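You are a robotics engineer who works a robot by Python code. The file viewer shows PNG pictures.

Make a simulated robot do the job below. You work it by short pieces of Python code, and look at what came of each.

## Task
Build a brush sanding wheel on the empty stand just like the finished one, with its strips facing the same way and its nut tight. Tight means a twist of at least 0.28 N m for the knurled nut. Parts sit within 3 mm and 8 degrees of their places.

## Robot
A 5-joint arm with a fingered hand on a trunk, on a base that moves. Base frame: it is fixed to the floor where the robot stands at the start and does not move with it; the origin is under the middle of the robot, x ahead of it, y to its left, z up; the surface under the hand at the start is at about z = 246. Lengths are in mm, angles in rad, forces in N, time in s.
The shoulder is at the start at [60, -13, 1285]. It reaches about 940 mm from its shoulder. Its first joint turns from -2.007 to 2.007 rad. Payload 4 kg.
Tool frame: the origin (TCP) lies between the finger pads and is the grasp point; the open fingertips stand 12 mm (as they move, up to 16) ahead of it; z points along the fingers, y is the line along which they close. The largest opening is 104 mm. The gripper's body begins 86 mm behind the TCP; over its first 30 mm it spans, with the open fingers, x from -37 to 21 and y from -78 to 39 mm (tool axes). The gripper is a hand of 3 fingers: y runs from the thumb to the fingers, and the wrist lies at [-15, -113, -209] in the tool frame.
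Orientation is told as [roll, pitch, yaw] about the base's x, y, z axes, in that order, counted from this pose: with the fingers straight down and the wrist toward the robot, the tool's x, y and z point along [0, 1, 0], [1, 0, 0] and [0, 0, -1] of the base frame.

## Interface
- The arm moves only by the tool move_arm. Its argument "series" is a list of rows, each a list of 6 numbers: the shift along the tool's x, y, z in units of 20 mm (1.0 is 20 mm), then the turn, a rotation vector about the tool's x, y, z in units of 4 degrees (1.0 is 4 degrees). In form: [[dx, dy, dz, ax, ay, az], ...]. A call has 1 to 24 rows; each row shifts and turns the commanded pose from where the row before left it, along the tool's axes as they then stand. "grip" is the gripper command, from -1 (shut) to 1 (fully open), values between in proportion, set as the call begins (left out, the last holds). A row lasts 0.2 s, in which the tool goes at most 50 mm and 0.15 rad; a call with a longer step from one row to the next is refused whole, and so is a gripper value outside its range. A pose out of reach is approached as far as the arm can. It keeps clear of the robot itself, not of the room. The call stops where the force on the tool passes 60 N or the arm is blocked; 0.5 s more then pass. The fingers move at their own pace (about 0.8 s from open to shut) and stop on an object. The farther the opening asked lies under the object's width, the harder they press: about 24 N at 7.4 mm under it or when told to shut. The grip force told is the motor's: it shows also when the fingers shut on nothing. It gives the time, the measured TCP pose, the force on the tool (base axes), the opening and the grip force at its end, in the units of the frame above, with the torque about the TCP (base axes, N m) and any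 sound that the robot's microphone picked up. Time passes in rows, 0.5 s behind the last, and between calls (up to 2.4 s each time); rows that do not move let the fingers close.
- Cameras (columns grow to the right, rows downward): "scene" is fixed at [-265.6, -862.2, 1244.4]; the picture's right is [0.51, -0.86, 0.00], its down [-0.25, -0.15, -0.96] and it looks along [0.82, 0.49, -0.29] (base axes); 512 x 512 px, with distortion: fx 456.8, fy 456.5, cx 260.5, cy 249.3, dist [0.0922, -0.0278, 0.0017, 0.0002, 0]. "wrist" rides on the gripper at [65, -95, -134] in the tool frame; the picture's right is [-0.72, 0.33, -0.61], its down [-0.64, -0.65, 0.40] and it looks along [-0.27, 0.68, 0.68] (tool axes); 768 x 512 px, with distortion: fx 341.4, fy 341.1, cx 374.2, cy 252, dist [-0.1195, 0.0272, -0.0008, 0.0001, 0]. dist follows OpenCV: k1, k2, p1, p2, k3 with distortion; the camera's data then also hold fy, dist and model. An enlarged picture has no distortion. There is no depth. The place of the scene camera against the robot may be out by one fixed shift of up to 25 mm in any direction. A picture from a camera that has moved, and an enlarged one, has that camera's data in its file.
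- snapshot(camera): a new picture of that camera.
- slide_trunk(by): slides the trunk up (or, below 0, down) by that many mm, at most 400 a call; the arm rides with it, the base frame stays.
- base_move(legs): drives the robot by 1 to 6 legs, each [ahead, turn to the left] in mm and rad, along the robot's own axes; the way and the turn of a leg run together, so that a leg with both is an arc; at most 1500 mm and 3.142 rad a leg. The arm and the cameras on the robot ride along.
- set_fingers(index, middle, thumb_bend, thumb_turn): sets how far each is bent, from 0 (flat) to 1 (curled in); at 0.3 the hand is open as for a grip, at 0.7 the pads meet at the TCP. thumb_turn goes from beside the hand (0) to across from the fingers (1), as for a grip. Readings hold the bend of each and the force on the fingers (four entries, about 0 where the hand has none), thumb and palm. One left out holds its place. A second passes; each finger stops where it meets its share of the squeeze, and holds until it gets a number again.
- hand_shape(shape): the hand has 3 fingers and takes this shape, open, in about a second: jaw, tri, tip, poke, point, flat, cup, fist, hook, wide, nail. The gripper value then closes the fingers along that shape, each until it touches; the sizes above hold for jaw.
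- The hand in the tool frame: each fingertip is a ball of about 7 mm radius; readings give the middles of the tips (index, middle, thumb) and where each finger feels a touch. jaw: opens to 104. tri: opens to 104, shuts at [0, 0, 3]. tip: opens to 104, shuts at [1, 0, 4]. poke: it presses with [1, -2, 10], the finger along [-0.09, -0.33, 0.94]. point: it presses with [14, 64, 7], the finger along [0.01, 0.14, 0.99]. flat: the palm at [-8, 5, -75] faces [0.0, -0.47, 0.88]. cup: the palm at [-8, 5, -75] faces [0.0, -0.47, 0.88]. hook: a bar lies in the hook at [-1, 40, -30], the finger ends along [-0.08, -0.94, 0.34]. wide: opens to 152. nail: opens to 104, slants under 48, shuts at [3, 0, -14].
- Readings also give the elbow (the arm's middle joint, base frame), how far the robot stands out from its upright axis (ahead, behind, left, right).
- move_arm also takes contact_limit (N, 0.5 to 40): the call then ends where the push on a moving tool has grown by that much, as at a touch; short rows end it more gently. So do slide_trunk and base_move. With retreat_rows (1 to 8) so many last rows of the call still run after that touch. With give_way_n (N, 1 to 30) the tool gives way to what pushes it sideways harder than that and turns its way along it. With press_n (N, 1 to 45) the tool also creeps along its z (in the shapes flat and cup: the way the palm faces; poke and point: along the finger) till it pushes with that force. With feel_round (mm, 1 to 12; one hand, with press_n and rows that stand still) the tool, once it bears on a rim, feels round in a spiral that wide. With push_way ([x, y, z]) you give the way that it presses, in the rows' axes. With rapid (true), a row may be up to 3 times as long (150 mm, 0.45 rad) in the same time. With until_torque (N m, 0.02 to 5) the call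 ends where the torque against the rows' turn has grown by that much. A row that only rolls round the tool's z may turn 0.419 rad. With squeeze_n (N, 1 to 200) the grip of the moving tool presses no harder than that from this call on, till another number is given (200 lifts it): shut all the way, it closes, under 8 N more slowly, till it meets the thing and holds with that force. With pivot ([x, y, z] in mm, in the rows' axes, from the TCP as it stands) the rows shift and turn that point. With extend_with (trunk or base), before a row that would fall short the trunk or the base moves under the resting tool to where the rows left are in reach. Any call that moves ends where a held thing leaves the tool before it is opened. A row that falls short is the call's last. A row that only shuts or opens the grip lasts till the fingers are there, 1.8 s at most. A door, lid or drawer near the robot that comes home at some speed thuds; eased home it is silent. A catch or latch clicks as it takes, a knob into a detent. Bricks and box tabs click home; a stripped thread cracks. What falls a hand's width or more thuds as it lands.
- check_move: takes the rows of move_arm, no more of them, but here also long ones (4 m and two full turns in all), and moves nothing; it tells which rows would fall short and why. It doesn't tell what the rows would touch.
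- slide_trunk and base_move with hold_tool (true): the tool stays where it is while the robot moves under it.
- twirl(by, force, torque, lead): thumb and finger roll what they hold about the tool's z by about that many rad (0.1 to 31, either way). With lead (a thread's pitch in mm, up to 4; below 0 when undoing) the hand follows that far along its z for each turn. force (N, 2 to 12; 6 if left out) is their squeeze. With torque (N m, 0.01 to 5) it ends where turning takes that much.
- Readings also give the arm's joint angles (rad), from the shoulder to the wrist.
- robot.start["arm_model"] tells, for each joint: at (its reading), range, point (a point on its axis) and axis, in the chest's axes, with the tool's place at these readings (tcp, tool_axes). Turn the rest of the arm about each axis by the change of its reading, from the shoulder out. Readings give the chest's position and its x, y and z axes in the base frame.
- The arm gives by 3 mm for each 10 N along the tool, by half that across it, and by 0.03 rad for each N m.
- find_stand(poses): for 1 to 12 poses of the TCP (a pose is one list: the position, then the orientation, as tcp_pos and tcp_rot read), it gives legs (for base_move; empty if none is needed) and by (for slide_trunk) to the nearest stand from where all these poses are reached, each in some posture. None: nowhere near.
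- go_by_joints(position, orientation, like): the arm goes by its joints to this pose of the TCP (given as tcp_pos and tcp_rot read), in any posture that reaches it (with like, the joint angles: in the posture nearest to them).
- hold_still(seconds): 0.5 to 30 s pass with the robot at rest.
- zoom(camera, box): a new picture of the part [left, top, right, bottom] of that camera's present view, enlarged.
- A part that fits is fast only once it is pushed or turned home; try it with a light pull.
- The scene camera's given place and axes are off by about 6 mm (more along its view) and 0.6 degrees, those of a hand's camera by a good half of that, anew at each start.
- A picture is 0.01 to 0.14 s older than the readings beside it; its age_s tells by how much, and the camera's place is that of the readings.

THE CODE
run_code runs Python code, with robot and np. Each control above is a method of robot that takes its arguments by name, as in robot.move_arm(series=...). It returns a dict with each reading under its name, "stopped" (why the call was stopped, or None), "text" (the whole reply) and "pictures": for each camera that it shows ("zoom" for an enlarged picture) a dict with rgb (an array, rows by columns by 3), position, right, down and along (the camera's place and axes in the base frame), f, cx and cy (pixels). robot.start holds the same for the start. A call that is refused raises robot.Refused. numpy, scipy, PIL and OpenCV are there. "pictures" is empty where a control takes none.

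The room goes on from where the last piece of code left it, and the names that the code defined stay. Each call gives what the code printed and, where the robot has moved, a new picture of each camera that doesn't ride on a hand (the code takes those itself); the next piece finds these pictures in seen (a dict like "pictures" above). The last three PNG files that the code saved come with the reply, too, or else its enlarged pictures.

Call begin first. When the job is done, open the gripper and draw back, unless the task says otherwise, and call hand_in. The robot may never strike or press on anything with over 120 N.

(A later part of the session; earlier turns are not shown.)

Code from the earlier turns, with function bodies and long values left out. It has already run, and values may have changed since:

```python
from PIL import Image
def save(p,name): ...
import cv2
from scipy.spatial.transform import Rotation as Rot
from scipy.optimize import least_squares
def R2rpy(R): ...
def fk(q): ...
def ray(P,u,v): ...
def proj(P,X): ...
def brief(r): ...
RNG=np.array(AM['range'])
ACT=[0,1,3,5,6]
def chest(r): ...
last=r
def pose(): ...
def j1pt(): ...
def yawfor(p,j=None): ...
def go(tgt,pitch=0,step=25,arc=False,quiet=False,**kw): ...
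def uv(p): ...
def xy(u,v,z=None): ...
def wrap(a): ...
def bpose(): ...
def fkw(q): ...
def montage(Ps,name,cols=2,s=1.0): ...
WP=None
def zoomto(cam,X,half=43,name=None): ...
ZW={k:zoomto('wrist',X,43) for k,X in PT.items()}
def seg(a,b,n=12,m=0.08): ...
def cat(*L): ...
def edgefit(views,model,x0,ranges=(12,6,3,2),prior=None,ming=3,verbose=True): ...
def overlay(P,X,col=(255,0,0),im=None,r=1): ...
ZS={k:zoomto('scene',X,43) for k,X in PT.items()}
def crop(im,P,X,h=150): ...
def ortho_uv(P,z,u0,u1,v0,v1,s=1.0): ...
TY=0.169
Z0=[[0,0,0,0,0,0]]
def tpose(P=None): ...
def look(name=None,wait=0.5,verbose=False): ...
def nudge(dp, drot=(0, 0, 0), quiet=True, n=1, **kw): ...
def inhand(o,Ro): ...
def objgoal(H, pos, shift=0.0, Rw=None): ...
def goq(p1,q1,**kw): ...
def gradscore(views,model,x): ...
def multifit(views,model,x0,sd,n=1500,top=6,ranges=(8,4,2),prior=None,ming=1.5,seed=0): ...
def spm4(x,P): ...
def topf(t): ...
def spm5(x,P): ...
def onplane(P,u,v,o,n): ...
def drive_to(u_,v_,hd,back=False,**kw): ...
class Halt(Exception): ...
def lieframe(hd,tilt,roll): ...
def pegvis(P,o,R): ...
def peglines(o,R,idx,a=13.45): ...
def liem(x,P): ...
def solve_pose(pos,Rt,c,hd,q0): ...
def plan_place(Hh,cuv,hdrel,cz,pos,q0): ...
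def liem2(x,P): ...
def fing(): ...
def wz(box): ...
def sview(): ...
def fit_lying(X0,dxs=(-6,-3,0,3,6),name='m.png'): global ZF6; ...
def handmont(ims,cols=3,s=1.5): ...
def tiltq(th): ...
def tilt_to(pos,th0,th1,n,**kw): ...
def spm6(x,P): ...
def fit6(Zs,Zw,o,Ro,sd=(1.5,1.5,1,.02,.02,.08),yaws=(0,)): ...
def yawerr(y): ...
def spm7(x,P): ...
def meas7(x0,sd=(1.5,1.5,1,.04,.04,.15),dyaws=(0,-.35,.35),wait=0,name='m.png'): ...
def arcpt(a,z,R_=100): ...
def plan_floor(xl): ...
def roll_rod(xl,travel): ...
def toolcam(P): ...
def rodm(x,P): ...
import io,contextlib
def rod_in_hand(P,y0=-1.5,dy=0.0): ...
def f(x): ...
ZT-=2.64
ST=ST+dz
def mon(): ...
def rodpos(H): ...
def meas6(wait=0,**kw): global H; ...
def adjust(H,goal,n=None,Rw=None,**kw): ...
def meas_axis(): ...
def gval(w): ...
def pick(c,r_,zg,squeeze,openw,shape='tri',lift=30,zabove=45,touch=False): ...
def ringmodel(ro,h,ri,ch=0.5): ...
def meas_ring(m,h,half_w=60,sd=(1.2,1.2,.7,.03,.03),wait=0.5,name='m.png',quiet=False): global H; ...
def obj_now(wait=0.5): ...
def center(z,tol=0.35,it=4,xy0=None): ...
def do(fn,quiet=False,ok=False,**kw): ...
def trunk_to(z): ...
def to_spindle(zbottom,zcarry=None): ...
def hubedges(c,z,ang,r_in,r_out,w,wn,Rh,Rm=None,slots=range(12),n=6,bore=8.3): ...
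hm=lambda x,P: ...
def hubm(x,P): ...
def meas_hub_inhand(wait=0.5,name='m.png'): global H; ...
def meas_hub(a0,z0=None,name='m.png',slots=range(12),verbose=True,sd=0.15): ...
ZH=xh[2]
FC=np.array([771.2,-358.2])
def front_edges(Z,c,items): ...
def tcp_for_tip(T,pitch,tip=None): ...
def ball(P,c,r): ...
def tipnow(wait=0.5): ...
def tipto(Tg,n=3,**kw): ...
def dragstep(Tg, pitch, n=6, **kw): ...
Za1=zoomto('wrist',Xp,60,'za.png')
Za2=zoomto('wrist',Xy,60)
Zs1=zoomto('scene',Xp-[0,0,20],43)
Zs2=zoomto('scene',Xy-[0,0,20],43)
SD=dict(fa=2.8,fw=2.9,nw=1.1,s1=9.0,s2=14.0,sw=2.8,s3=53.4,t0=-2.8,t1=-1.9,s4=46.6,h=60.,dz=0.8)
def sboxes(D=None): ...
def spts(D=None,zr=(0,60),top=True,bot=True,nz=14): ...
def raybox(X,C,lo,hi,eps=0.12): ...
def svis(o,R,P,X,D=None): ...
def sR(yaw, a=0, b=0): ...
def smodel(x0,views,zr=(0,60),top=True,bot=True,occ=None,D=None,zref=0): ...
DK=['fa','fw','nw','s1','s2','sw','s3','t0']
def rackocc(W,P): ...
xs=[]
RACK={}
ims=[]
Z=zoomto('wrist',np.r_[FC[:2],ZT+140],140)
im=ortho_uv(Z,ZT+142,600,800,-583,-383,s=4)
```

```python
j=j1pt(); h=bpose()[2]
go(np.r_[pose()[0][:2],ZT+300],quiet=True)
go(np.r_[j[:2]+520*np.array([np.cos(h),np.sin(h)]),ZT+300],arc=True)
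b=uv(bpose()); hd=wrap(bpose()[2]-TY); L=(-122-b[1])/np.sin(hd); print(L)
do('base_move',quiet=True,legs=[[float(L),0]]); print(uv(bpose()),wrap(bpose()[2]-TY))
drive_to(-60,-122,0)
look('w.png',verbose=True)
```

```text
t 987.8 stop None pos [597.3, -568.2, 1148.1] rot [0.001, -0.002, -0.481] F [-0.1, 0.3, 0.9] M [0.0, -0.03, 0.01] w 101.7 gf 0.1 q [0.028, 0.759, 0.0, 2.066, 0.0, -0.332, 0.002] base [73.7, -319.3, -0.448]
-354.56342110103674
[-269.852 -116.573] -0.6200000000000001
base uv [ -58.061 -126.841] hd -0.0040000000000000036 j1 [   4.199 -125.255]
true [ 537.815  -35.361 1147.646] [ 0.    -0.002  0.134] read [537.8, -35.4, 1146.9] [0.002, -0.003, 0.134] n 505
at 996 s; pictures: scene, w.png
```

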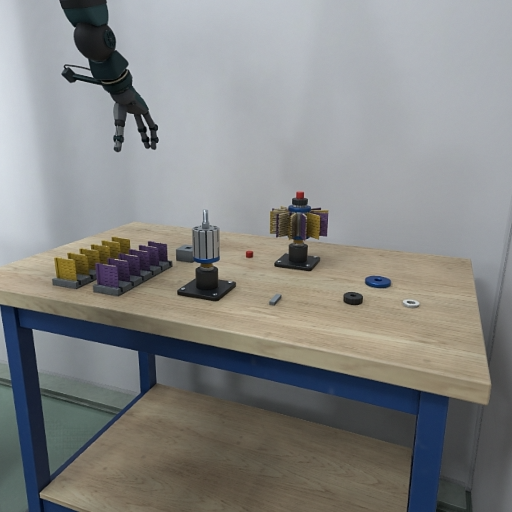

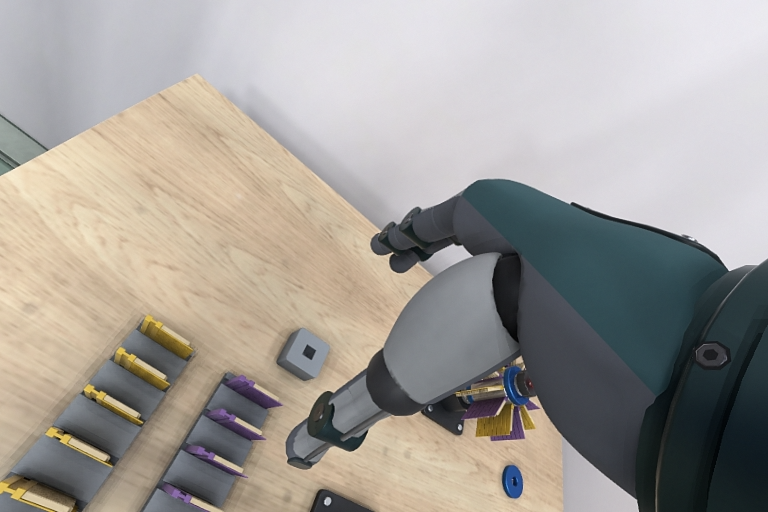

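```python
def ikyaw(pos,yaw):
    c,A=chest(last); q0=np.array(last['joint angles']); ey=np.array([np.cos(yaw),np.sin(yaw),0]); ex=np.array([-ey[1],ey[0],0])
    def f(x):
        q=np.zeros(7);q[ACT]=x; p,R,_=fk(q); p=c+A@p;R=A@R
        return np.r_[p-pos,200*R[2,1],200*(R[:,1]@ex)]
    s=least_squares(f,np.clip(q0[ACT],RNG[ACT,0]+1e-3,RNG[ACT,1]-1e-3),bounds=(RNG[ACT,0],RNG[ACT,1])); q=np.zeros(7);q[ACT]=s.x
    assert np.linalg.norm(s.fun)<0.5,(q,s.fun)
    return q
RS=22.08; GS=25.; GD=4.5
def grasp_of(x):
    R=sR(*x[3:6]); return x[:3]+R@[GS,-0.2,-GD]
def slotpos(psi,z): return np.r_[ST[:2]+RS*np.array([np.cos(psi),np.sin(psi)]),z]
def psi_for(Hs,z=None,psi=-2.0):
    z=ZH+3 if z is None else z
    for i in range(5):
        p,R,psi,q,e=objgoal(Hs,slotpos(psi,z))
    return psi,p,q
def nominalH(key):
    x=RACK[key]; g=grasp_of(x); q=ikyaw(g,x[3]+np.pi/2); p,R=fkw(q); Ro=sR(*x[3:6])
    return (R.T@(x[:3]-Ro[:,2]*SD['h']-p),R.T@Ro),q
PSI={}
for key in RACK:
    Hs,q=nominalH(key); psi,p,q2=psi_for(Hs); PSI[key]=psi
    print(key,'q7',q[6].round(3),'roll',R2rpy(fkw(q)[1]).round(3),'psi',round(psi,3),'mod',round(wrap((psi-0.672)*12)/12,3),q2.round(2))
key=('p',5); g=grasp_of(RACK[key])
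go(np.r_[g[:2],ZT+140],quiet=True,grip=gval(24),squeeze_n=200)
q=ikyaw(g+[0,0,30],TY); goq(g+[0,0,30],q)
look('w.png',verbose=True); fing()
```

```text
('y', 0) q7 0.184 roll [ 0.112 -0.     0.169] psi -2.17 mod -0.224 [ 0.62  1.02  0.    2.08  0.   -0.61  0.18]
('y', 1) q7 0.168 roll [ 0.102 -0.     0.169] psi -2.156 mod -0.21 [ 0.62  1.02  0.    2.08  0.   -0.61  0.17]
('y', 2) q7 0.154 roll [ 0.094 -0.     0.169] psi -2.144 mod -0.198 [ 0.61  1.02  0.    2.07  0.   -0.6   0.15]
('y', 3) q7 0.143 roll [ 0.086 -0.     0.169] psi -2.134 mod -0.188 [ 0.61  1.02  0.    2.07  0.   -0.6   0.14]
('y', 4) q7 0.133 roll [ 0.08  -0.     0.169] psi -2.126 mod -0.18 [ 0.61  1.02  0.    2.07  0.   -0.59  0.13]
('y', 5) q7 0.124 roll [ 0.075 -0.     0.169] psi -2.118 mod -0.172 [ 0.61  1.02  0.    2.07  0.   -0.59  0.12]
('p', 0) q7 -0.169 roll [-0.102 -0.     0.169] psi -1.863 mod 0.083 [ 0.59  1.02  0.    2.02  0.   -0.55 -0.17]
('p', 1) q7 -0.154 roll [-0.093 -0.     0.169] psi -1.876 mod 0.07 [ 0.59  1.02  0.    2.03  0.   -0.55 -0.15]
('p', 2) q7 -0.141 roll [-0.085 -0.     0.169] psi -1.887 mod 0.059 [ 0.59  1.02  0.    2.03  0.   -0.55 -0.14]
('p', 3) q7 -0.131 roll [-0.079 -0.     0.169] psi -1.897 mod 0.049 [ 0.59  1.02  0.    2.03  0.   -0.55 -0.13]
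('p', 4) q7 -0.122 roll [-0.073 -0.     0.169] psi -1.905 mod 0.041 [ 0.59  1.02  0.    2.03  0.   -0.55 -0.12]
('p', 5) q7 -0.114 roll [-0.068 -0.     0.169] psi -1.912 mod 0.034 [ 0.6   1.02  0.    2.03  0.   -0.56 -0.11]
t 999.1 stop None pos [557.4, -69.7, 939.3] rot [-0.069, -0.004, 0.167] F [0.3, 0.2, -0.3] M [-0.02, 0.0, 0.01] w 24.6 gf 0.0 q [0.089, 1.365, 0.0, 1.648, 0.0, -0.52, -0.113] base [-35.9, -134.8, 0.165]
true [558.859 -69.321 938.882] [-0.069 -0.002  0.166] read [557.4, -69.8, 939.4] [-0.069, -0.001, 0.167] n 385
    24.6 [[7.7, 18.8, 4.3], [-8.5, 19.1, 4.3], [0.1, -20.7, 3.3]] [0.0, 0.0, 0.0, 0.0, 0.0, 0.1] None [0.34, 0.01, -0.01]
at 1000 s; pictures: scene, w.png
```

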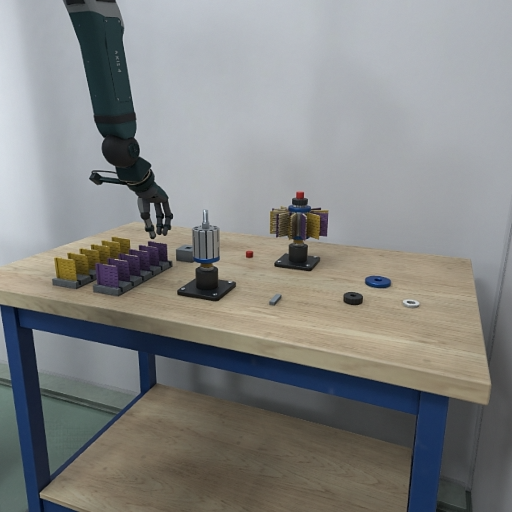

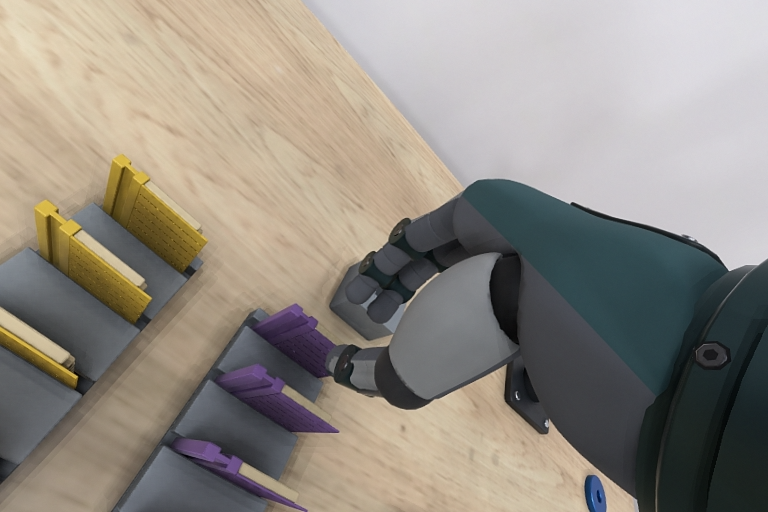

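```python
def qservo(pos,yaw,tol=0.5,it=3,**kw):
    for i in range(it+1):
        p,R=look(); q=ikyaw(pos,yaw); R1=fkw(q)[1]; dp=pos-p; dr=Rot.from_matrix(R1@R.T).as_rotvec()
        if (np.linalg.norm(dp)<tol and np.linalg.norm(dr)<0.008) or i==it: break
        nudge(dp*(0.85 if i else 1),dr,n=int(np.ceil(max(np.linalg.norm(dp)/6,np.linalg.norm(dr)/0.03,1))),**kw)
    return dp
def fit_rack(key,name=None):
    x0=RACK[key]; c=x0[:3]
    Zw=zoomto('wrist',c+sR(*x0[3:])@[20,0,-15],55); Zs=zoomto('scene',c+[0,-25,-15],43)
    m0=smodel(x0,(Zw,Zs),zr=(36,59),bot=False,zref=SD['h'],occ=lambda W,P:(((W-c)@sR(*x0[3:])[:,0])>36)&(P is Zw))
    m=lambda x,P:m0(np.r_[x[:2],x0[2:]],P)
    with contextlib.redirect_stdout(io.StringIO()): x=multifit((Zw,Zs),m,x0[:2],(.6,.6),n=100,top=3,ranges=(4,3,2))
    print('rack fit shift',(uv(x)-uv(x0[:2])).round(2))
    if name: montage([overlay(Z,m(x,Z)[0]) for Z in (Zw,Zs)],name)
    return np.r_[x,x0[2:]]
x=fit_rack(key,'za.png')
g=grasp_of(x)
print(qservo(g+[0,0,14],TY))
r=nudge([0,0,-14],n=7,contact_limit=3); print(qservo(g,TY,it=1))
do('move_arm',quiet=True,series=Z0*7,grip=-1,squeeze_n=7); fing()
p,R=look('w.png'); Ro=sR(*x[3:6]); H=inhand(x[:3]-Ro[:,2]*SD['h'],Ro); fing()
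Zw=zoomto('wrist',g-[0,0,15],70); Zs=zoomto('scene',g-[0,0,5],43); montage([Zw,Zs],'zb.png')
```

```text
rack fit shift [ 0.12 -0.07]
[-0.456  0.069  0.073]
[-0.211  0.364 -0.444]
    3.1 [[7.7, 6.7, 4.1], [-9.5, 7.7, 3.8], [0.3, -10.6, 3.4]] [2.4, 3.7, 0.0, 0.0, 6.0, 0.0] [[9.1, 2.2, 4.2], [-8.8, 2.3, 4.7], [-0.4, -3.7, 3.3]] [0.1, -0.1, 0.42]
    3.1 [[7.7, 6.7, 4.1], [-9.5, 7.7, 3.8], [0.3, -10.6, 3.4]] [2.5, 3.8, 0.1, 0.1, 5.9, 0.0] [[9.4, 2.7, 4.0], [-9.8, 1.3, 4.2], [-0.6, -4.2, 3.1]] [0.0, 0.25, 0.83]
at 1009 s; pictures: scene, za.png, w.png, zb.png
```

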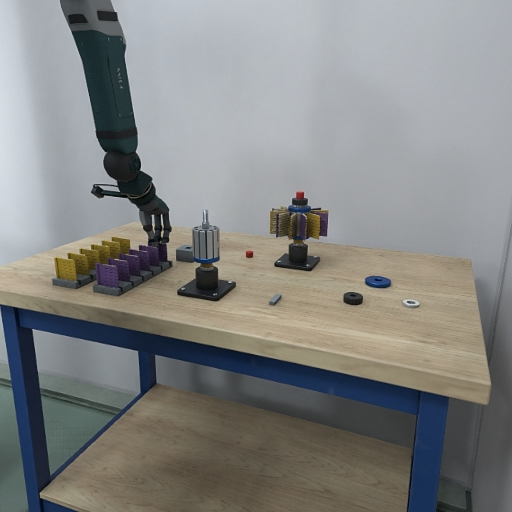

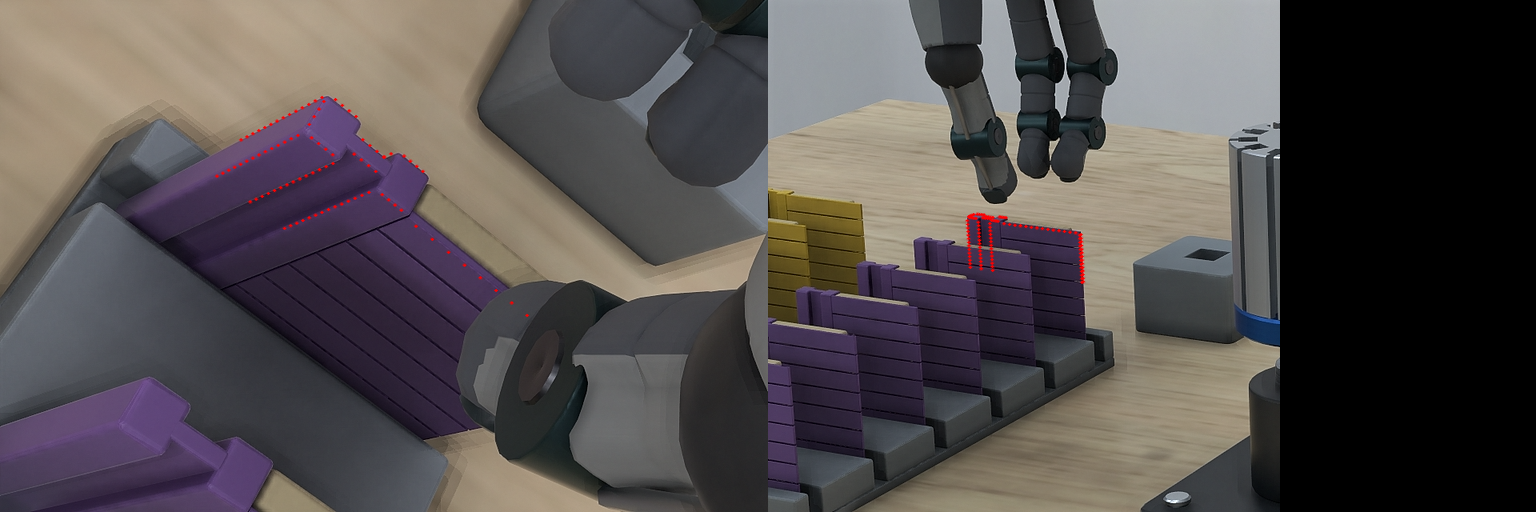

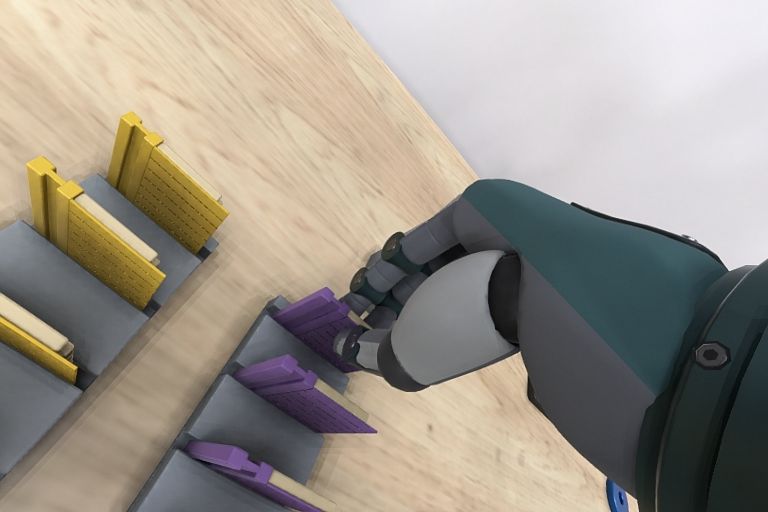

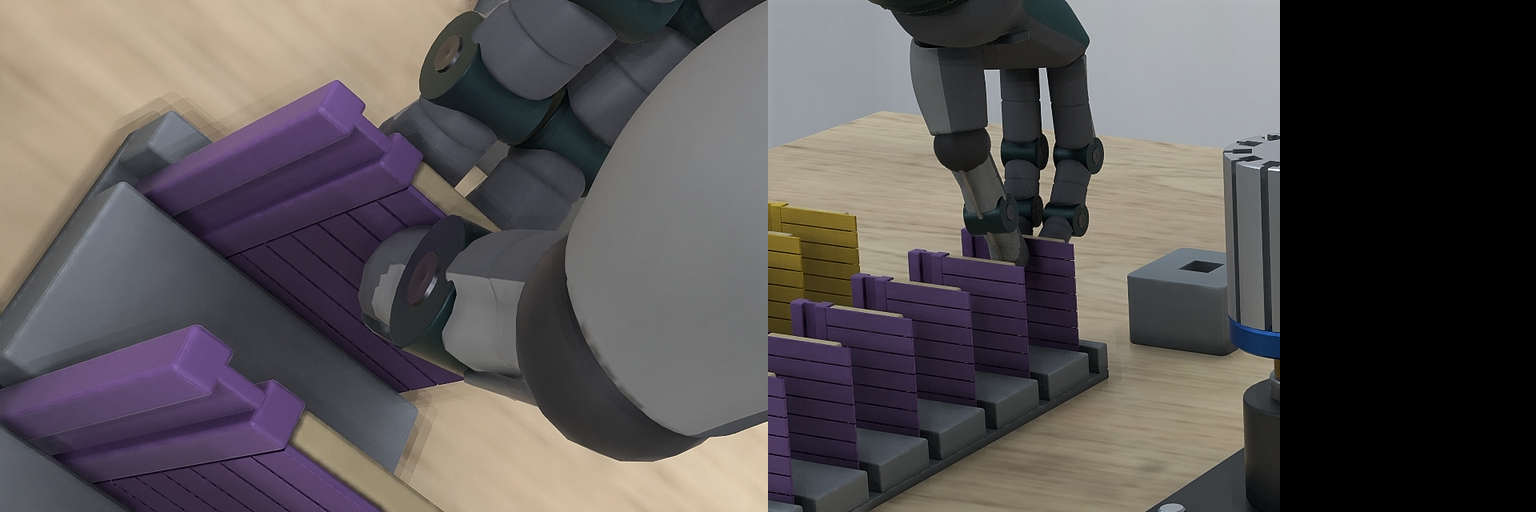

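```python
from matplotlib.path import Path as MPath
THUMB=MPath([(329,342),(335,325),(354,320),(384,324),(420,265),(520,240),(540,400),(400,398),(376,379),(353,376),(332,358)])
def thumbocc(W,P):
    if np.linalg.norm(P['position']-WP['position'])>5: return np.zeros(len(W),bool)
    return THUMB.contains_points(proj(WP,W))
def x_of(o,Ro):
    return np.r_[o,Rot.from_matrix(Ro).as_euler('ZXY')]
def meas_strip(sd=(1.5,1.5,.7,.03,.03,.02),name='m.png',wait=0.5,zr=(0,44),n=1200,verbose=True,bot=True):
    global H,ZW,ZS
    p,R=look(wait=wait); o=p+R@H[0]; Ro=R@H[1]; x0=x_of(o,Ro); c=o+Ro@[20,0,22]
    ZW=zoomto('wrist',c,58); ZS=zoomto('scene',c,43); V=(ZW,ZS)
    m0=smodel(x0,V,zr=zr,top=False,bot=bot,occ=thumbocc)
    # parametrise about the pinch, which is where the strip is held
    piv=np.array([GS,0,SD['h']-8]); tox=lambda y:np.r_[y[:3]-sR(*y[3:6])@piv,y[3:6]]
    m=lambda y,P:m0(tox(y),P)
    with contextlib.redirect_stdout(io.StringIO()): y=multifit(V,m,np.r_[o+Ro@piv,x0[3:]],sd,n=n,top=6,ranges=(5,3,2))
    x=tox(y); H=inhand(x[:3],sR(*x[3:]))
    if verbose: print('strip o',(x[:3]-[0,0,ZT]).round(2),'ang',x[3:].round(3),'H',H[0].round(2),'score',round(gradscore(V,m0,x),1))
    if name: montage([overlay(Z,m0(x,Z)[0],r=0.9) for Z in V],name)
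    return x
H0=H
nudge([0,0,20],n=8); nudge([0,0,55],n=6); do('hold_still',quiet=True,seconds=0.5); fing()
print(H[0]); x=meas_strip()
```

```text
Traceback (most recent call last):
  File "code134", line 1, in <module>
    from matplotlib.path import Path as MPath
ModuleNotFoundError: No module named 'matplotlib'
at 1009 s; pictures: none, as the robot has not moved
```

```python
TMASK=np.zeros((512,768),np.uint8)
cv2.fillPoly(TMASK,[np.array([(329,342),(335,325),(354,320),(384,324),(420,265),(520,240),(540,400),(400,398),(376,379),(353,376),(332,358)],np.int32)],1)
def thumbocc(W,P):
    if np.linalg.norm(P['position']-WP['position'])>5: return np.zeros(len(W),bool)
    q=np.round(proj(WP,W)).astype(int); return TMASK[np.clip(q[:,1],0,511),np.clip(q[:,0],0,767)]>0
def x_of(o,Ro):
    return np.r_[o,Rot.from_matrix(Ro).as_euler('ZXY')]
def meas_strip(sd=(1.5,1.5,.7,.03,.03,.02),name='m.png',wait=0.5,zr=(0,44),n=1200,verbose=True,bot=True):
    global H,ZW,ZS
    p,R=look(wait=wait); o=p+R@H[0]; Ro=R@H[1]; x0=x_of(o,Ro); c=o+Ro@[20,0,22]
    ZW=zoomto('wrist',c,58); ZS=zoomto('scene',c,43); V=(ZW,ZS)
    m0=smodel(x0,V,zr=zr,top=False,bot=bot,occ=thumbocc)
    piv=np.array([GS,0,SD['h']-8]); tox=lambda y:np.r_[y[:3]-sR(*y[3:6])@piv,y[3:6]]
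    m=lambda y,P:m0(tox(y),P)
    with contextlib.redirect_stdout(io.StringIO()): y=multifit(V,m,np.r_[o+Ro@piv,x0[3:]],sd,n=n,top=6,ranges=(5,3,2))
    x=tox(y); H=inhand(x[:3],sR(*x[3:]))
    if verbose: print('strip o',(x[:3]-[0,0,ZT]).round(2),'ang',x[3:].round(3),'H',H[0].round(2),'score',round(gradscore(V,m0,x),1))
    if name: montage([overlay(Z,m0(x,Z)[0],r=0.9) for Z in V],name)
    return x
H0=H
nudge([0,0,20],n=8); nudge([0,0,55],n=6); do('hold_still',quiet=True,seconds=0.5); fing()
print(H[0]); x=meas_strip()
```

```text
2.0 [[7.7, 6.7, 4.1], [-8.3, 7.5, 4.1], [0.3, -10.6, 3.4]] [2.7, 3.1, 0.0, 0.1, 6.0, 0.1] [[8.6, 2.5, 3.4], [-7.9, 1.3, 3.5], [-0.3, -4.2, 3.0]] [0.43, -0.33, 0.2]
[28.942 -0.398 52.823]
strip o [554.31 -41.5   80.13] ang [-1.449 -0.014  0.065] H [32.37 -0.37 51.05] score 14.3
at 1014 s; pictures: scene, m.png
```

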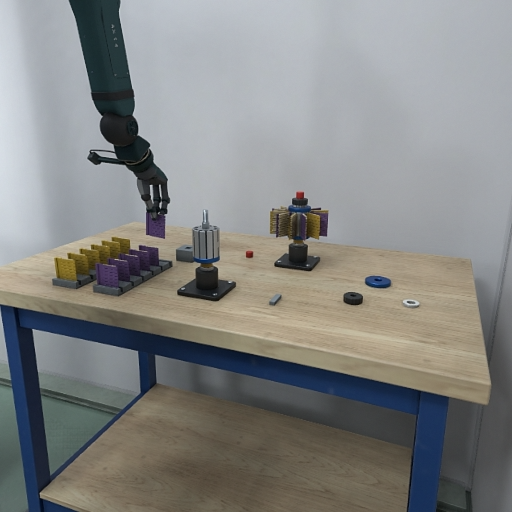

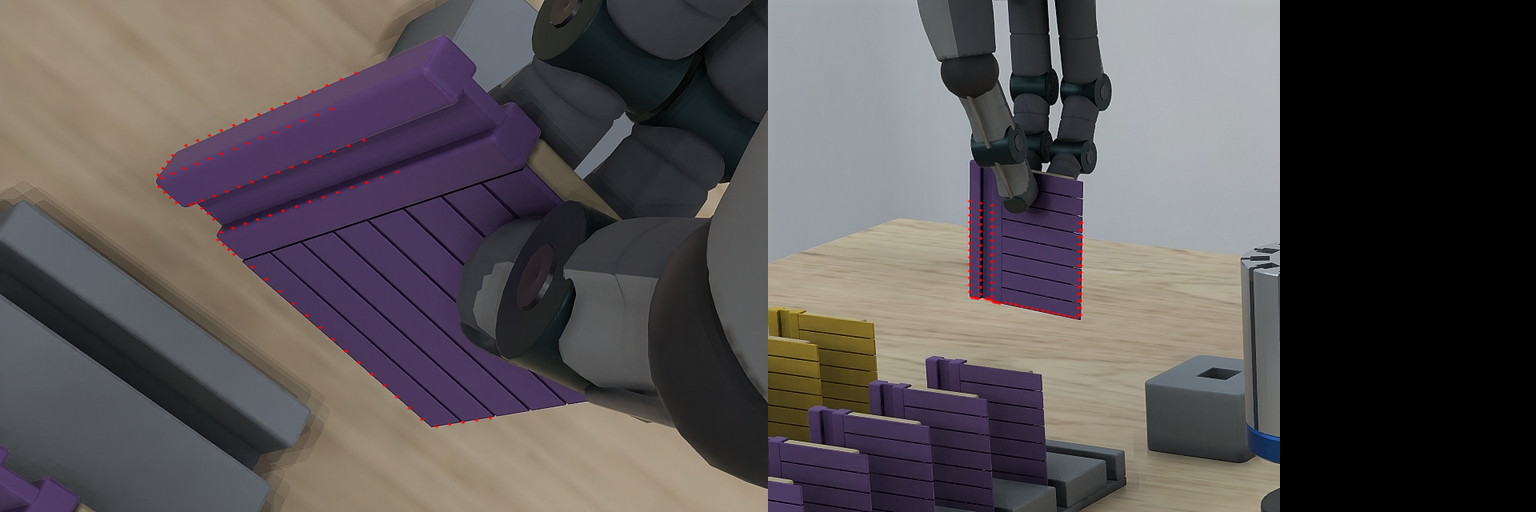

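```python
def sgoal(Hs,pos,psi,wy=1.0,wb=1.0,a=0.0,b=0.0):
    c,A=chest(last); q0=np.array(last['joint angles'])
    def f(x):
        q=np.zeros(7);q[ACT]=x; p,R,_=fk(q); p=c+A@p;R=A@R; e=Rot.from_matrix(R@Hs[1]).as_euler('ZXY')
        return np.r_[p+R@Hs[0]-pos,300*(e[1]-a),wy*wrap(e[0]-psi),wb*(e[2]-b)]
    s=least_squares(f,np.clip(q0[ACT],RNG[ACT,0]+1e-3,RNG[ACT,1]-1e-3),bounds=(RNG[ACT,0],RNG[ACT,1]),xtol=1e-12,ftol=1e-12,gtol=1e-12); q=np.zeros(7);q[ACT]=s.x
    p,R=fkw(q); e=Rot.from_matrix(R@Hs[1]).as_euler('ZXY')
    return p,R,q,np.array([wrap(e[0]-psi),e[1],e[2]])
HA=0.672
def near_slot(psi,ha=None):
    ha=HA if ha is None else ha
    return psi-wrap((psi-ha)*12)/12
ps=near_slot(PSI[key]); print(ps,psi_for(H)[0])
p1,R1,q1,e=sgoal(H,slotpos(ps,ZH+55),ps,20,20); print(p1,q1,e)
p=pose()[0]; q=last['joint angles']
goq(np.r_[p[:2],p1[2]],np.array(q),step=15,quiet=True)
goq(p1,q1,step=15,quiet=True)
p1,R1,q1,e=sgoal(H,slotpos(ps,ZH+12),ps,20,20); goq(p1,q1,step=8); fing()
x=meas_strip(name='za.png')
xh=meas_hub(HA,name='zb.png')
save(WP,'w.png')
```

```text
-1.9459938779914943 -1.8662986491981717
[ 475.776 -320.032 1101.253] [ 0.599  0.866  0.     2.114  0.    -0.505 -0.161] [0.024 0.    0.037]
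t 1021.5 stop None pos [476.4, -320.9, 1057.3] rot [-0.102, -0.012, -0.305] F [0.6, -0.3, -0.3] M [0.02, -0.01, 0.0] w 3.0 gf 6.8 q [0.6, 1.0, 0.0, 2.044, 0.0, -0.571, -0.164] base [-35.9, -134.8, 0.165]
    3.0 [[8.9, 7.0, 3.5], [-8.7, 6.5, 5.5], [0.3, -10.6, 3.4]] [2.7, 3.5, 0.0, 0.0, 6.0, 0.1] [[9.7, 1.5, 3.3], [-8.6, 0.4, 3.8], [0.8, -4.3, 2.8]] None
strip o [ 483.62 -296.77  151.12] ang [-1.957 -0.024  0.001] H [30.86 -0.21 52.77] score 13.5
hub off [-0.093  0.208] top 142.14 ang 0.672 score 7.3
at 1022 s; pictures: scene, za.png, zb.png, w.png
```

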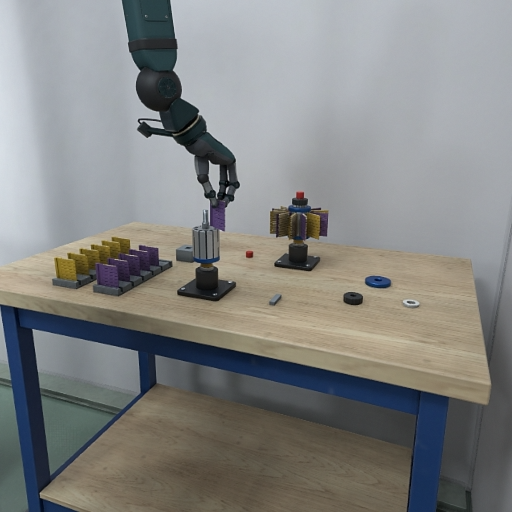

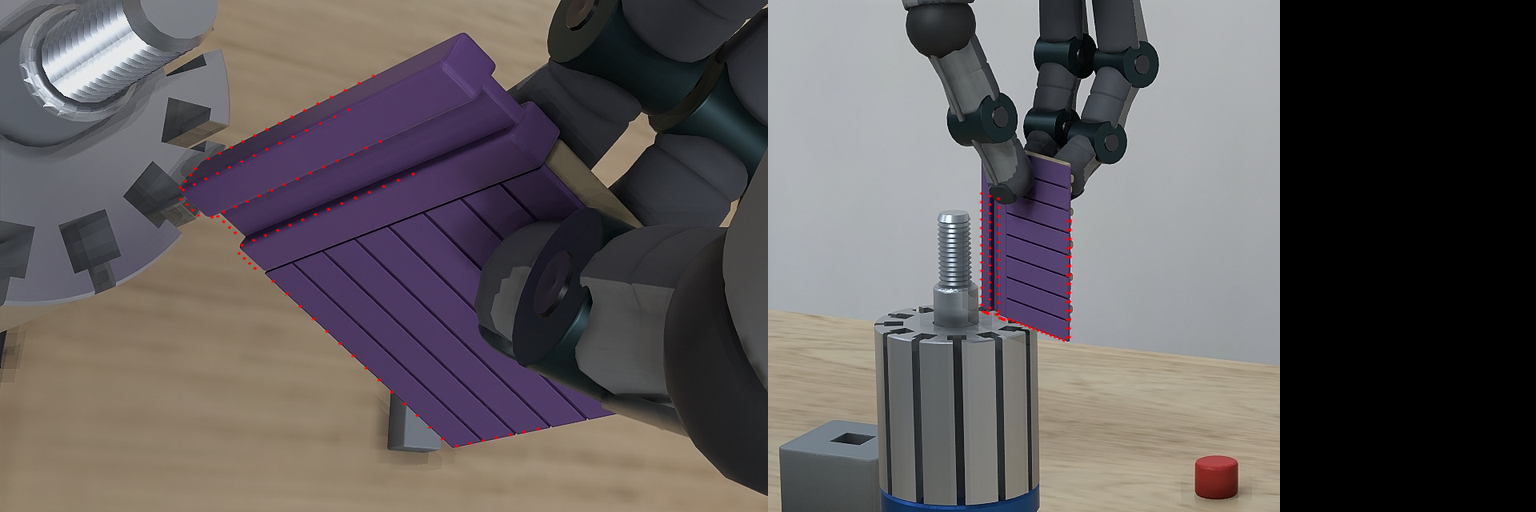

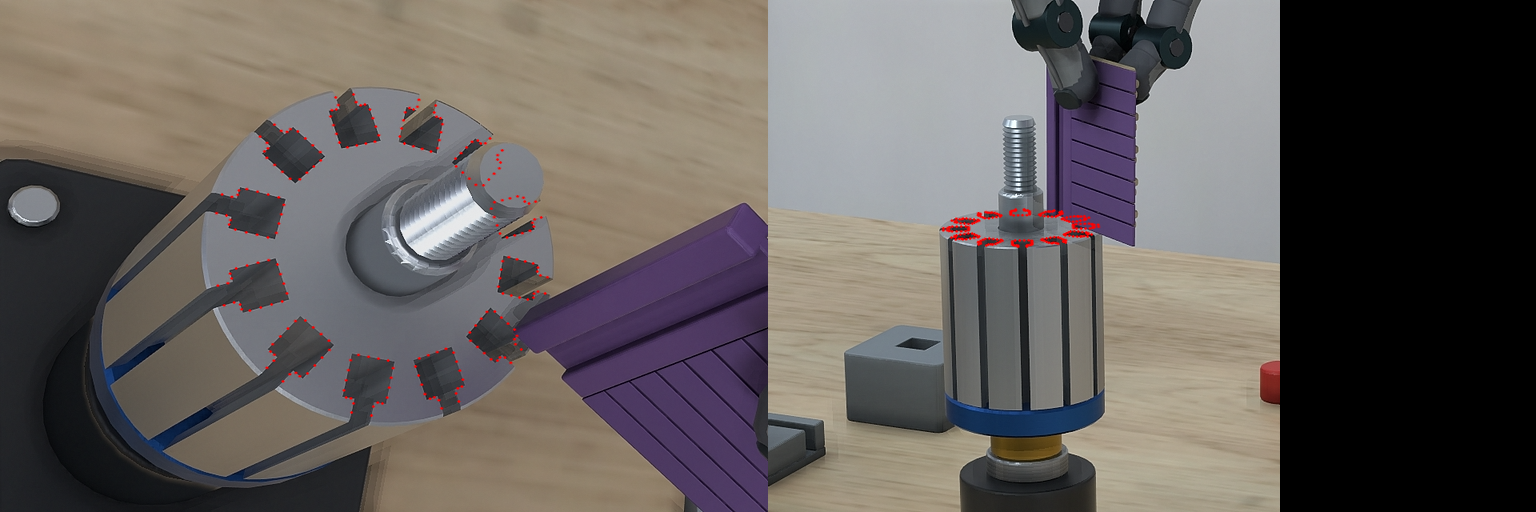

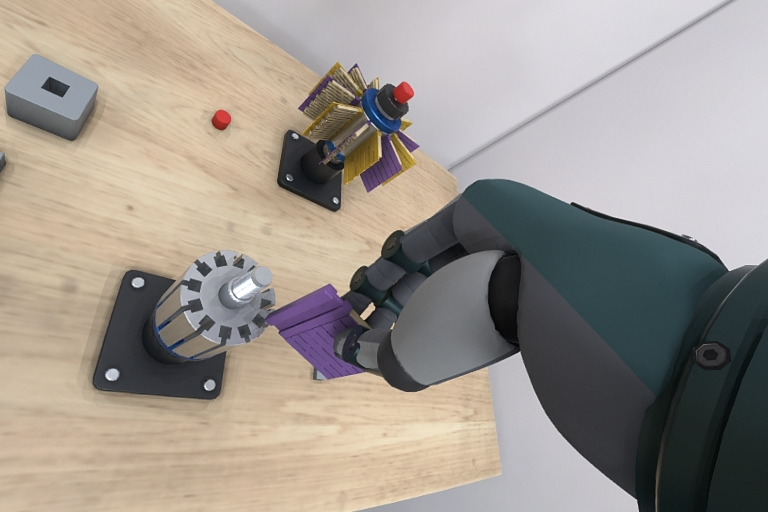

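```python
DK=['fa','fw','nw','s1','sw','s3','t0','dz']
V=(ZW,ZS); m=smodel(x,V,zr=(0,44),top=False,occ=thumbocc)
xx=edgefit(V,m,np.r_[x,[SD[k] for k in DK]],ranges=(5,3,2,2),ming=1.5,prior=[9,9,9,9,9,9]+[.5]*7+[2]); print(dict(zip(DK,xx[6:].round(2))))
Zc=zoomto('wrist',x[:3]+[0,0,3],30)
montage([overlay(ZW,m(xx,ZW)[0],r=.8),overlay(Zc,m(xx,ZW)[0],r=.8)],'za.png')
for i in range(3):
    x=meas_strip(sd=(.5,.5,.4,.01,.01,.01),n=300,name=None,wait=1.5); fing()
```

```text
fit [ 483.545 -296.688 1002.498   -1.957   -0.023    0.001    2.791    2.847    1.098    7.903    3.947   53.595   -2.311   -1.459] n 178 med px 0.22
{'fa': np.float64(2.79), 'fw': np.float64(2.85), 'nw': np.float64(1.1), 's1': np.float64(7.9), 'sw': np.float64(3.95), 's3': np.float64(53.6), 't0': np.float64(-2.31), 'dz': np.float64(-1.46)}
strip o [ 483.57 -296.73  151.17] ang [-1.959 -0.023  0.   ] H [30.84 -0.18 52.78] score 13.6
    3.0 [[8.9, 7.0, 3.5], [-8.7, 6.5, 5.5], [0.3, -10.6, 3.4]] [2.7, 3.5, 0.0, 0.1, 6.1, 0.1] [[10.4, 2.3, 2.3], [-9.7, 1.7, 3.9], [-0.3, -4.4, 2.9]] [-0.02, -0.06, 0.21]
strip o [ 483.6  -296.76  151.15] ang [-1.959 -0.022 -0.   ] H [30.83 -0.18 52.81] score 13.4
    3.0 [[8.9, 7.0, 3.5], [-8.7, 6.5, 5.5], [0.3, -10.6, 3.4]] [2.7, 3.5, 0.0, 0.0, 6.1, 0.1] [[10.6, 1.6, 3.3], [-8.6, 0.9, 4.0], [-0.3, -4.0, 3.4]] [-0.01, 0.06, -0.19]
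strip o [ 482.98 -294.94  152.44] ang [-1.922 -0.025  0.034] H [32.24 -1.31 51.35] score 13.9
    4.5 [[8.9, 7.5, 2.4], [-8.7, 6.5, 5.5], [0.1, -10.3, 2.4]] [2.8, 3.6, 0.0, 0.0, 6.3, 0.0] [[8.9, 1.5, 2.5], [-8.3, 0.9, 4.1], [-1.8, -4.1, 2.7]] [-0.18, 0.07, -0.32]
at 1027 s; pictures: scene, za.png
```

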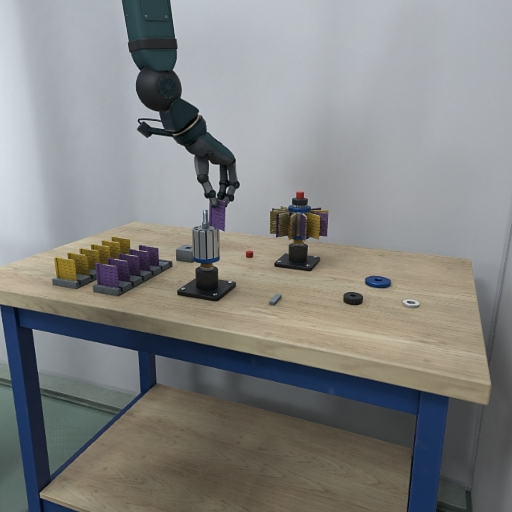

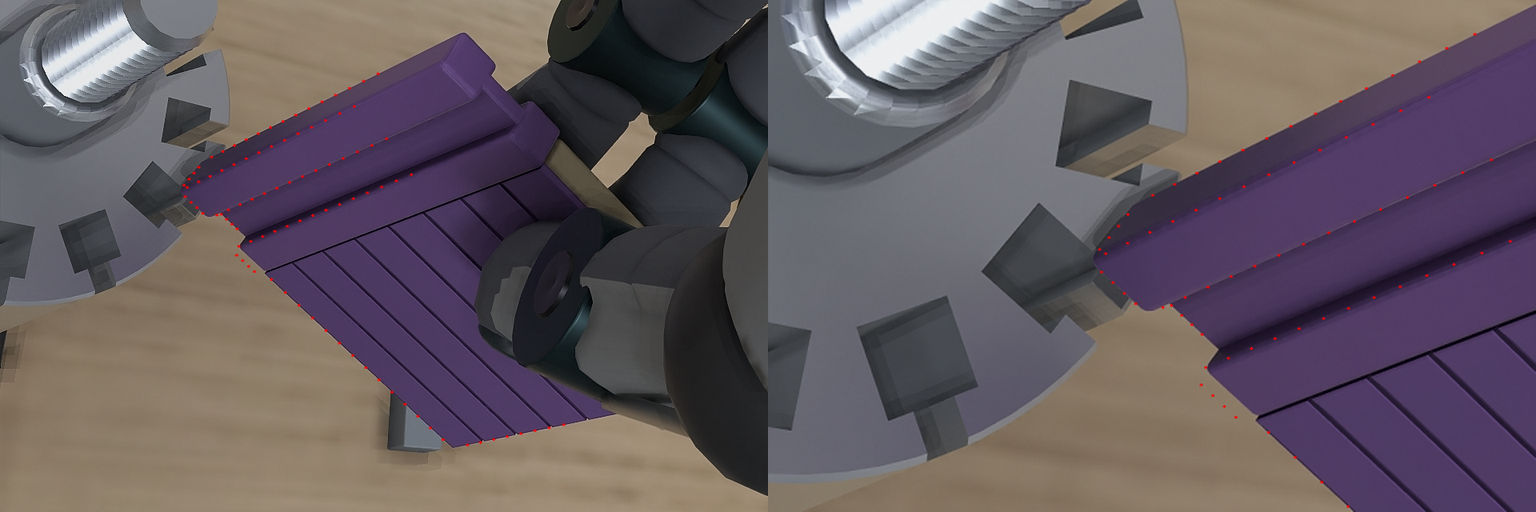

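```python
o=np.array([483.6,-296.76,ZT+151.15]); Ro=sR(-1.959,-0.022,0)
for pt in [(326,256),(360,207),(376,310),(402,305),(452,348),(439,367),(490,417),(490,421),(575,505)]:
    oo,d=ray(Zc,*pt); ol=Ro.T@(oo-o); dl=Ro.T@d; print(pt,(ol-dl*ol[2]/dl[2]).round(2), 'on t=-2.9:',(ol-dl*(ol[1]+2.9)/dl[1]).round(2))
print(Ro.T@(Zc['position']-o))
Zd=zoomto('wrist',o+Ro@[5,0,55],30); Ze=zoomto('scene',o+Ro@[20,0,20],43)
Image.fromarray(cv2.resize(Ze['rgb'][130:400,130:400],None,fx=3,fy=3,interpolation=cv2.INTER_CUBIC)).save('zb.png'); save(Zd,'za.png')
```

```text
(326, 256) [-2.5  -1.78  0.  ] on t=-2.9: [-2.99 -2.9   2.05]
(360, 207) [-2.83  2.74  0.  ] on t=-2.9: [-5.14 -2.9   9.89]
(376, 310) [ 2.76 -2.18  0.  ] on t=-2.9: [ 2.41 -2.9   1.33]
(402, 305) [ 4.05 -0.54  0.  ] on t=-2.9: [ 2.89 -2.9   4.27]
(452, 348) [ 8.94 -0.32 -0.  ] on t=-2.9: [ 7.55 -2.9   4.67]
(439, 367) [ 9.   -2.07  0.  ] on t=-2.9: [ 8.55 -2.9   1.53]
(490, 417) [14.31 -2.19  0.  ] on t=-2.9: [13.88 -2.9   1.31]
(490, 421) [14.48 -2.41  0.  ] on t=-2.9: [14.19 -2.9   0.9 ]
(575, 505) [23.51 -2.67 -0.  ] on t=-2.9: [23.35 -2.9   0.43]
[ -45.037 -100.504  181.094]
at 1027 s; pictures: zb.png, za.png
```

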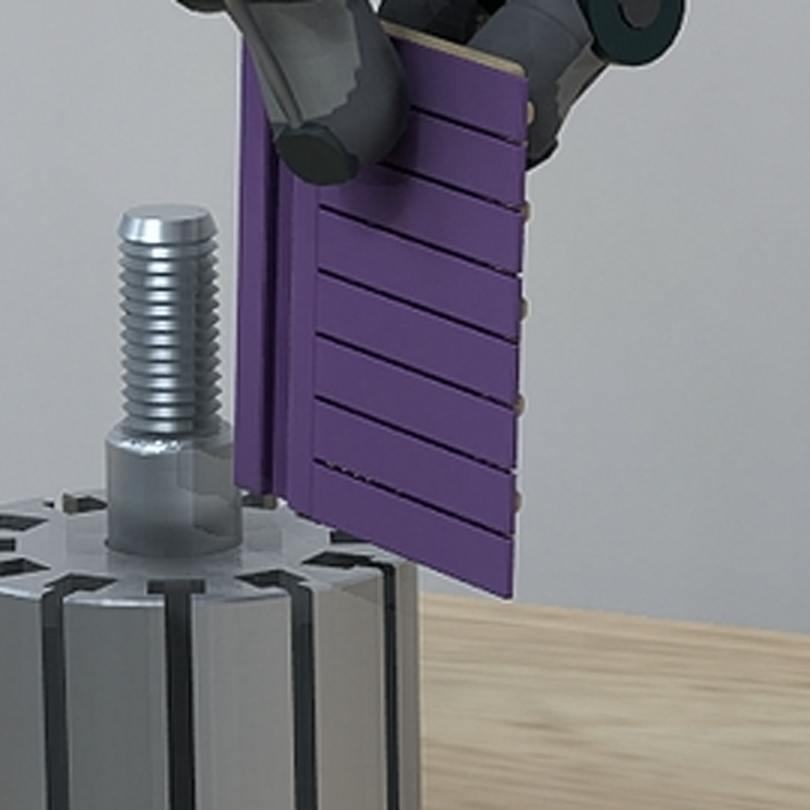

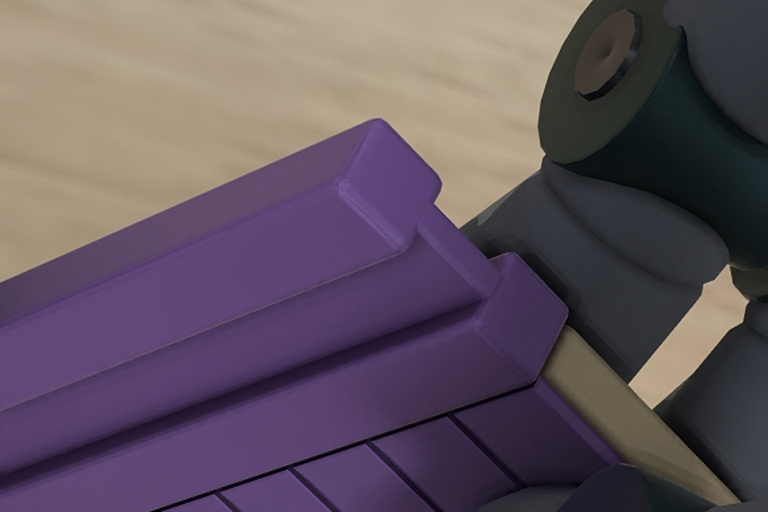

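```python
SD.update(fa=3.0,fw=3.0,nw=1.15,s1=8.6,s2=14.0,sw=2.85,s3=53.2,t0=-2.8,t1=-1.9,dz=0.0)
def spts(D=None,zr=(0,60),top=True,bot=True,nz=14,ch=0.2):
    D=SD if D is None else D; h=D['h']; L=[]
    fa,fw,nw,s1,s2,sw,s3,t0,t1=[D[k] for k in 'fa fw nw s1 s2 sw s3 t0 t1'.split()]
    for s,t in [(-fa+ch,-fw+ch),(-fa+ch,fw-ch),(fa-ch,-fw+ch),(fa-ch,fw-ch),(s1+ch,-sw+ch),(s1+ch,sw-ch),(s3,t0),(s3,t1)]:
        L.append(seg([s,t,zr[0]],[s,t,zr[1]],nz,0.05))
    fa-=ch;fw-=ch;nw-=ch;sw-=ch
    for z,on,dz in ((h-ch,top,ch-D['dz']),(ch,bot,D['dz']-ch)):
        if not on: continue
        for a,b,n in [((-fa,-fw),(-fa,fw),5),((-fa,-fw),(fa,-fw),5),((-fa,fw),(fa,fw),4),((fa,-nw),(s1,-nw),4),((fa,nw),(s1,nw),4),((s1,-sw),(s2,-sw),4),((s1,sw),(s2,sw),4)]:
            L.append(seg([*a,z],[*b,z],n,0.2))
        L.append(seg([s2,t0,z+dz],[s3,t0,z+dz],14,0.05))
    return cat(*L)
def raybox(X,C,lo,hi,eps=0.3):
    lo=np.array(lo)+eps; hi=np.array(hi)-eps; d=C-X
    with np.errstate(divide='ignore',invalid='ignore'):
        a=(lo-X)/d; b=(hi-X)/d
    tn=np.nanmax(np.minimum(a,b),1); tf=np.nanmin(np.maximum(a,b),1)
    return (tf>tn)&(tf>0)&(tn<1)
def slot_err(x,hub,ps):
    e=np.array([np.cos(ps),np.sin(ps)]); t=np.array([-e[1],e[0]]); d=x[:2]-(hub[:2]+RS*e)
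    return np.array([d@e,d@t,x[2]-hub[2],wrap(x[3]-ps),x[4],x[5]])
def to_slot(hub,ps,dz,orient=True,gain=1.0,**kw):
    p,R=tpose(); goal=np.r_[hub[:2]+RS*np.array([np.cos(ps),np.sin(ps)]),hub[2]+dz]
    if orient:
        p1,R1,q,e=sgoal(H,goal,ps,20,20); dp=p1-p; dr=Rot.from_matrix(R1@R.T).as_rotvec()
    else:
        dp=(goal-(p+R@H[0]))*gain; dr=np.array([0,0,wrap(yawfor(p+dp)-yawfor(p))])
    return nudge(dp,dr,n=int(np.ceil(max(np.linalg.norm(dp)/4,np.linalg.norm(dr)/0.02,1))),**kw)
x=meas_strip(name='za.png'); hub=xh; print(slot_err(x,hub,ps))
to_slot(hub,ps,4)
for i in range(6):
    x=meas_strip(sd=(.8,.8,.5,.02,.015,.015),n=600,name='zb.png',verbose=False); e=slot_err(x,hub,ps); print(e.round(3))
    if np.abs(e[:2]).max()<0.3 and e[2]<3.2: break
    to_slot(hub,ps,2.2,orient=False,gain=0.85,contact_limit=2,ok=True)
r=nudge([0,0,-8],n=6,contact_limit=2,ok=True); brief(r); fing()
x=meas_strip(sd=(.8,.8,1.5,.02,.015,.015),n=900,name='m.png',verbose=False,zr=(9,44),bot=False); print(slot_err(x,hub,ps).round(3))
```

```text
strip o [ 482.78 -294.75  153.09] ang [-1.916 -0.026  0.036] H [32.29 -1.51 50.67] score 14.7
[ 1.19  -1.169 10.949  0.03  -0.026  0.036]
[0.149 0.541 4.933 0.025 0.001 0.041]
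[ 0.785 -0.672  2.221  0.013 -0.003  0.028]
[ 2.383  0.997 -0.097 -0.007 -0.004 -0.021]
[ 0.522  0.394  1.44  -0.006 -0.004 -0.019]
[-0.051 -0.398  2.383 -0.006 -0.006 -0.017]
[-0.024 -0.362  2.309 -0.006 -0.005 -0.018]
t 1035.9 stop None pos [476.5, -316.6, 1042.6] rot [-0.095, -0.045, -0.309] F [0.0, 0.0, 0.7] M [0.0, -0.01, 0.0] w 2.3 gf 7.1 q [0.593, 1.051, 0.0, 2.037, 0.0, -0.641, -0.15] base [-35.9, -134.8, 0.165]
    2.3 [[9.0, 7.5, 3.8], [-8.6, 6.2, 3.9], [0.9, -9.7, 3.2]] [3.1, 3.4, 0.0, 0.1, 6.4, 0.0] [[9.2, 2.0, 3.9], [-8.9, 1.1, 3.9], [1.3, -3.9, 2.8]] None
[    61.584   -644.463 -29254.279      0.026      0.39       0.175]
at 1036 s; pictures: scene, za.png, zb.png, m.png
```

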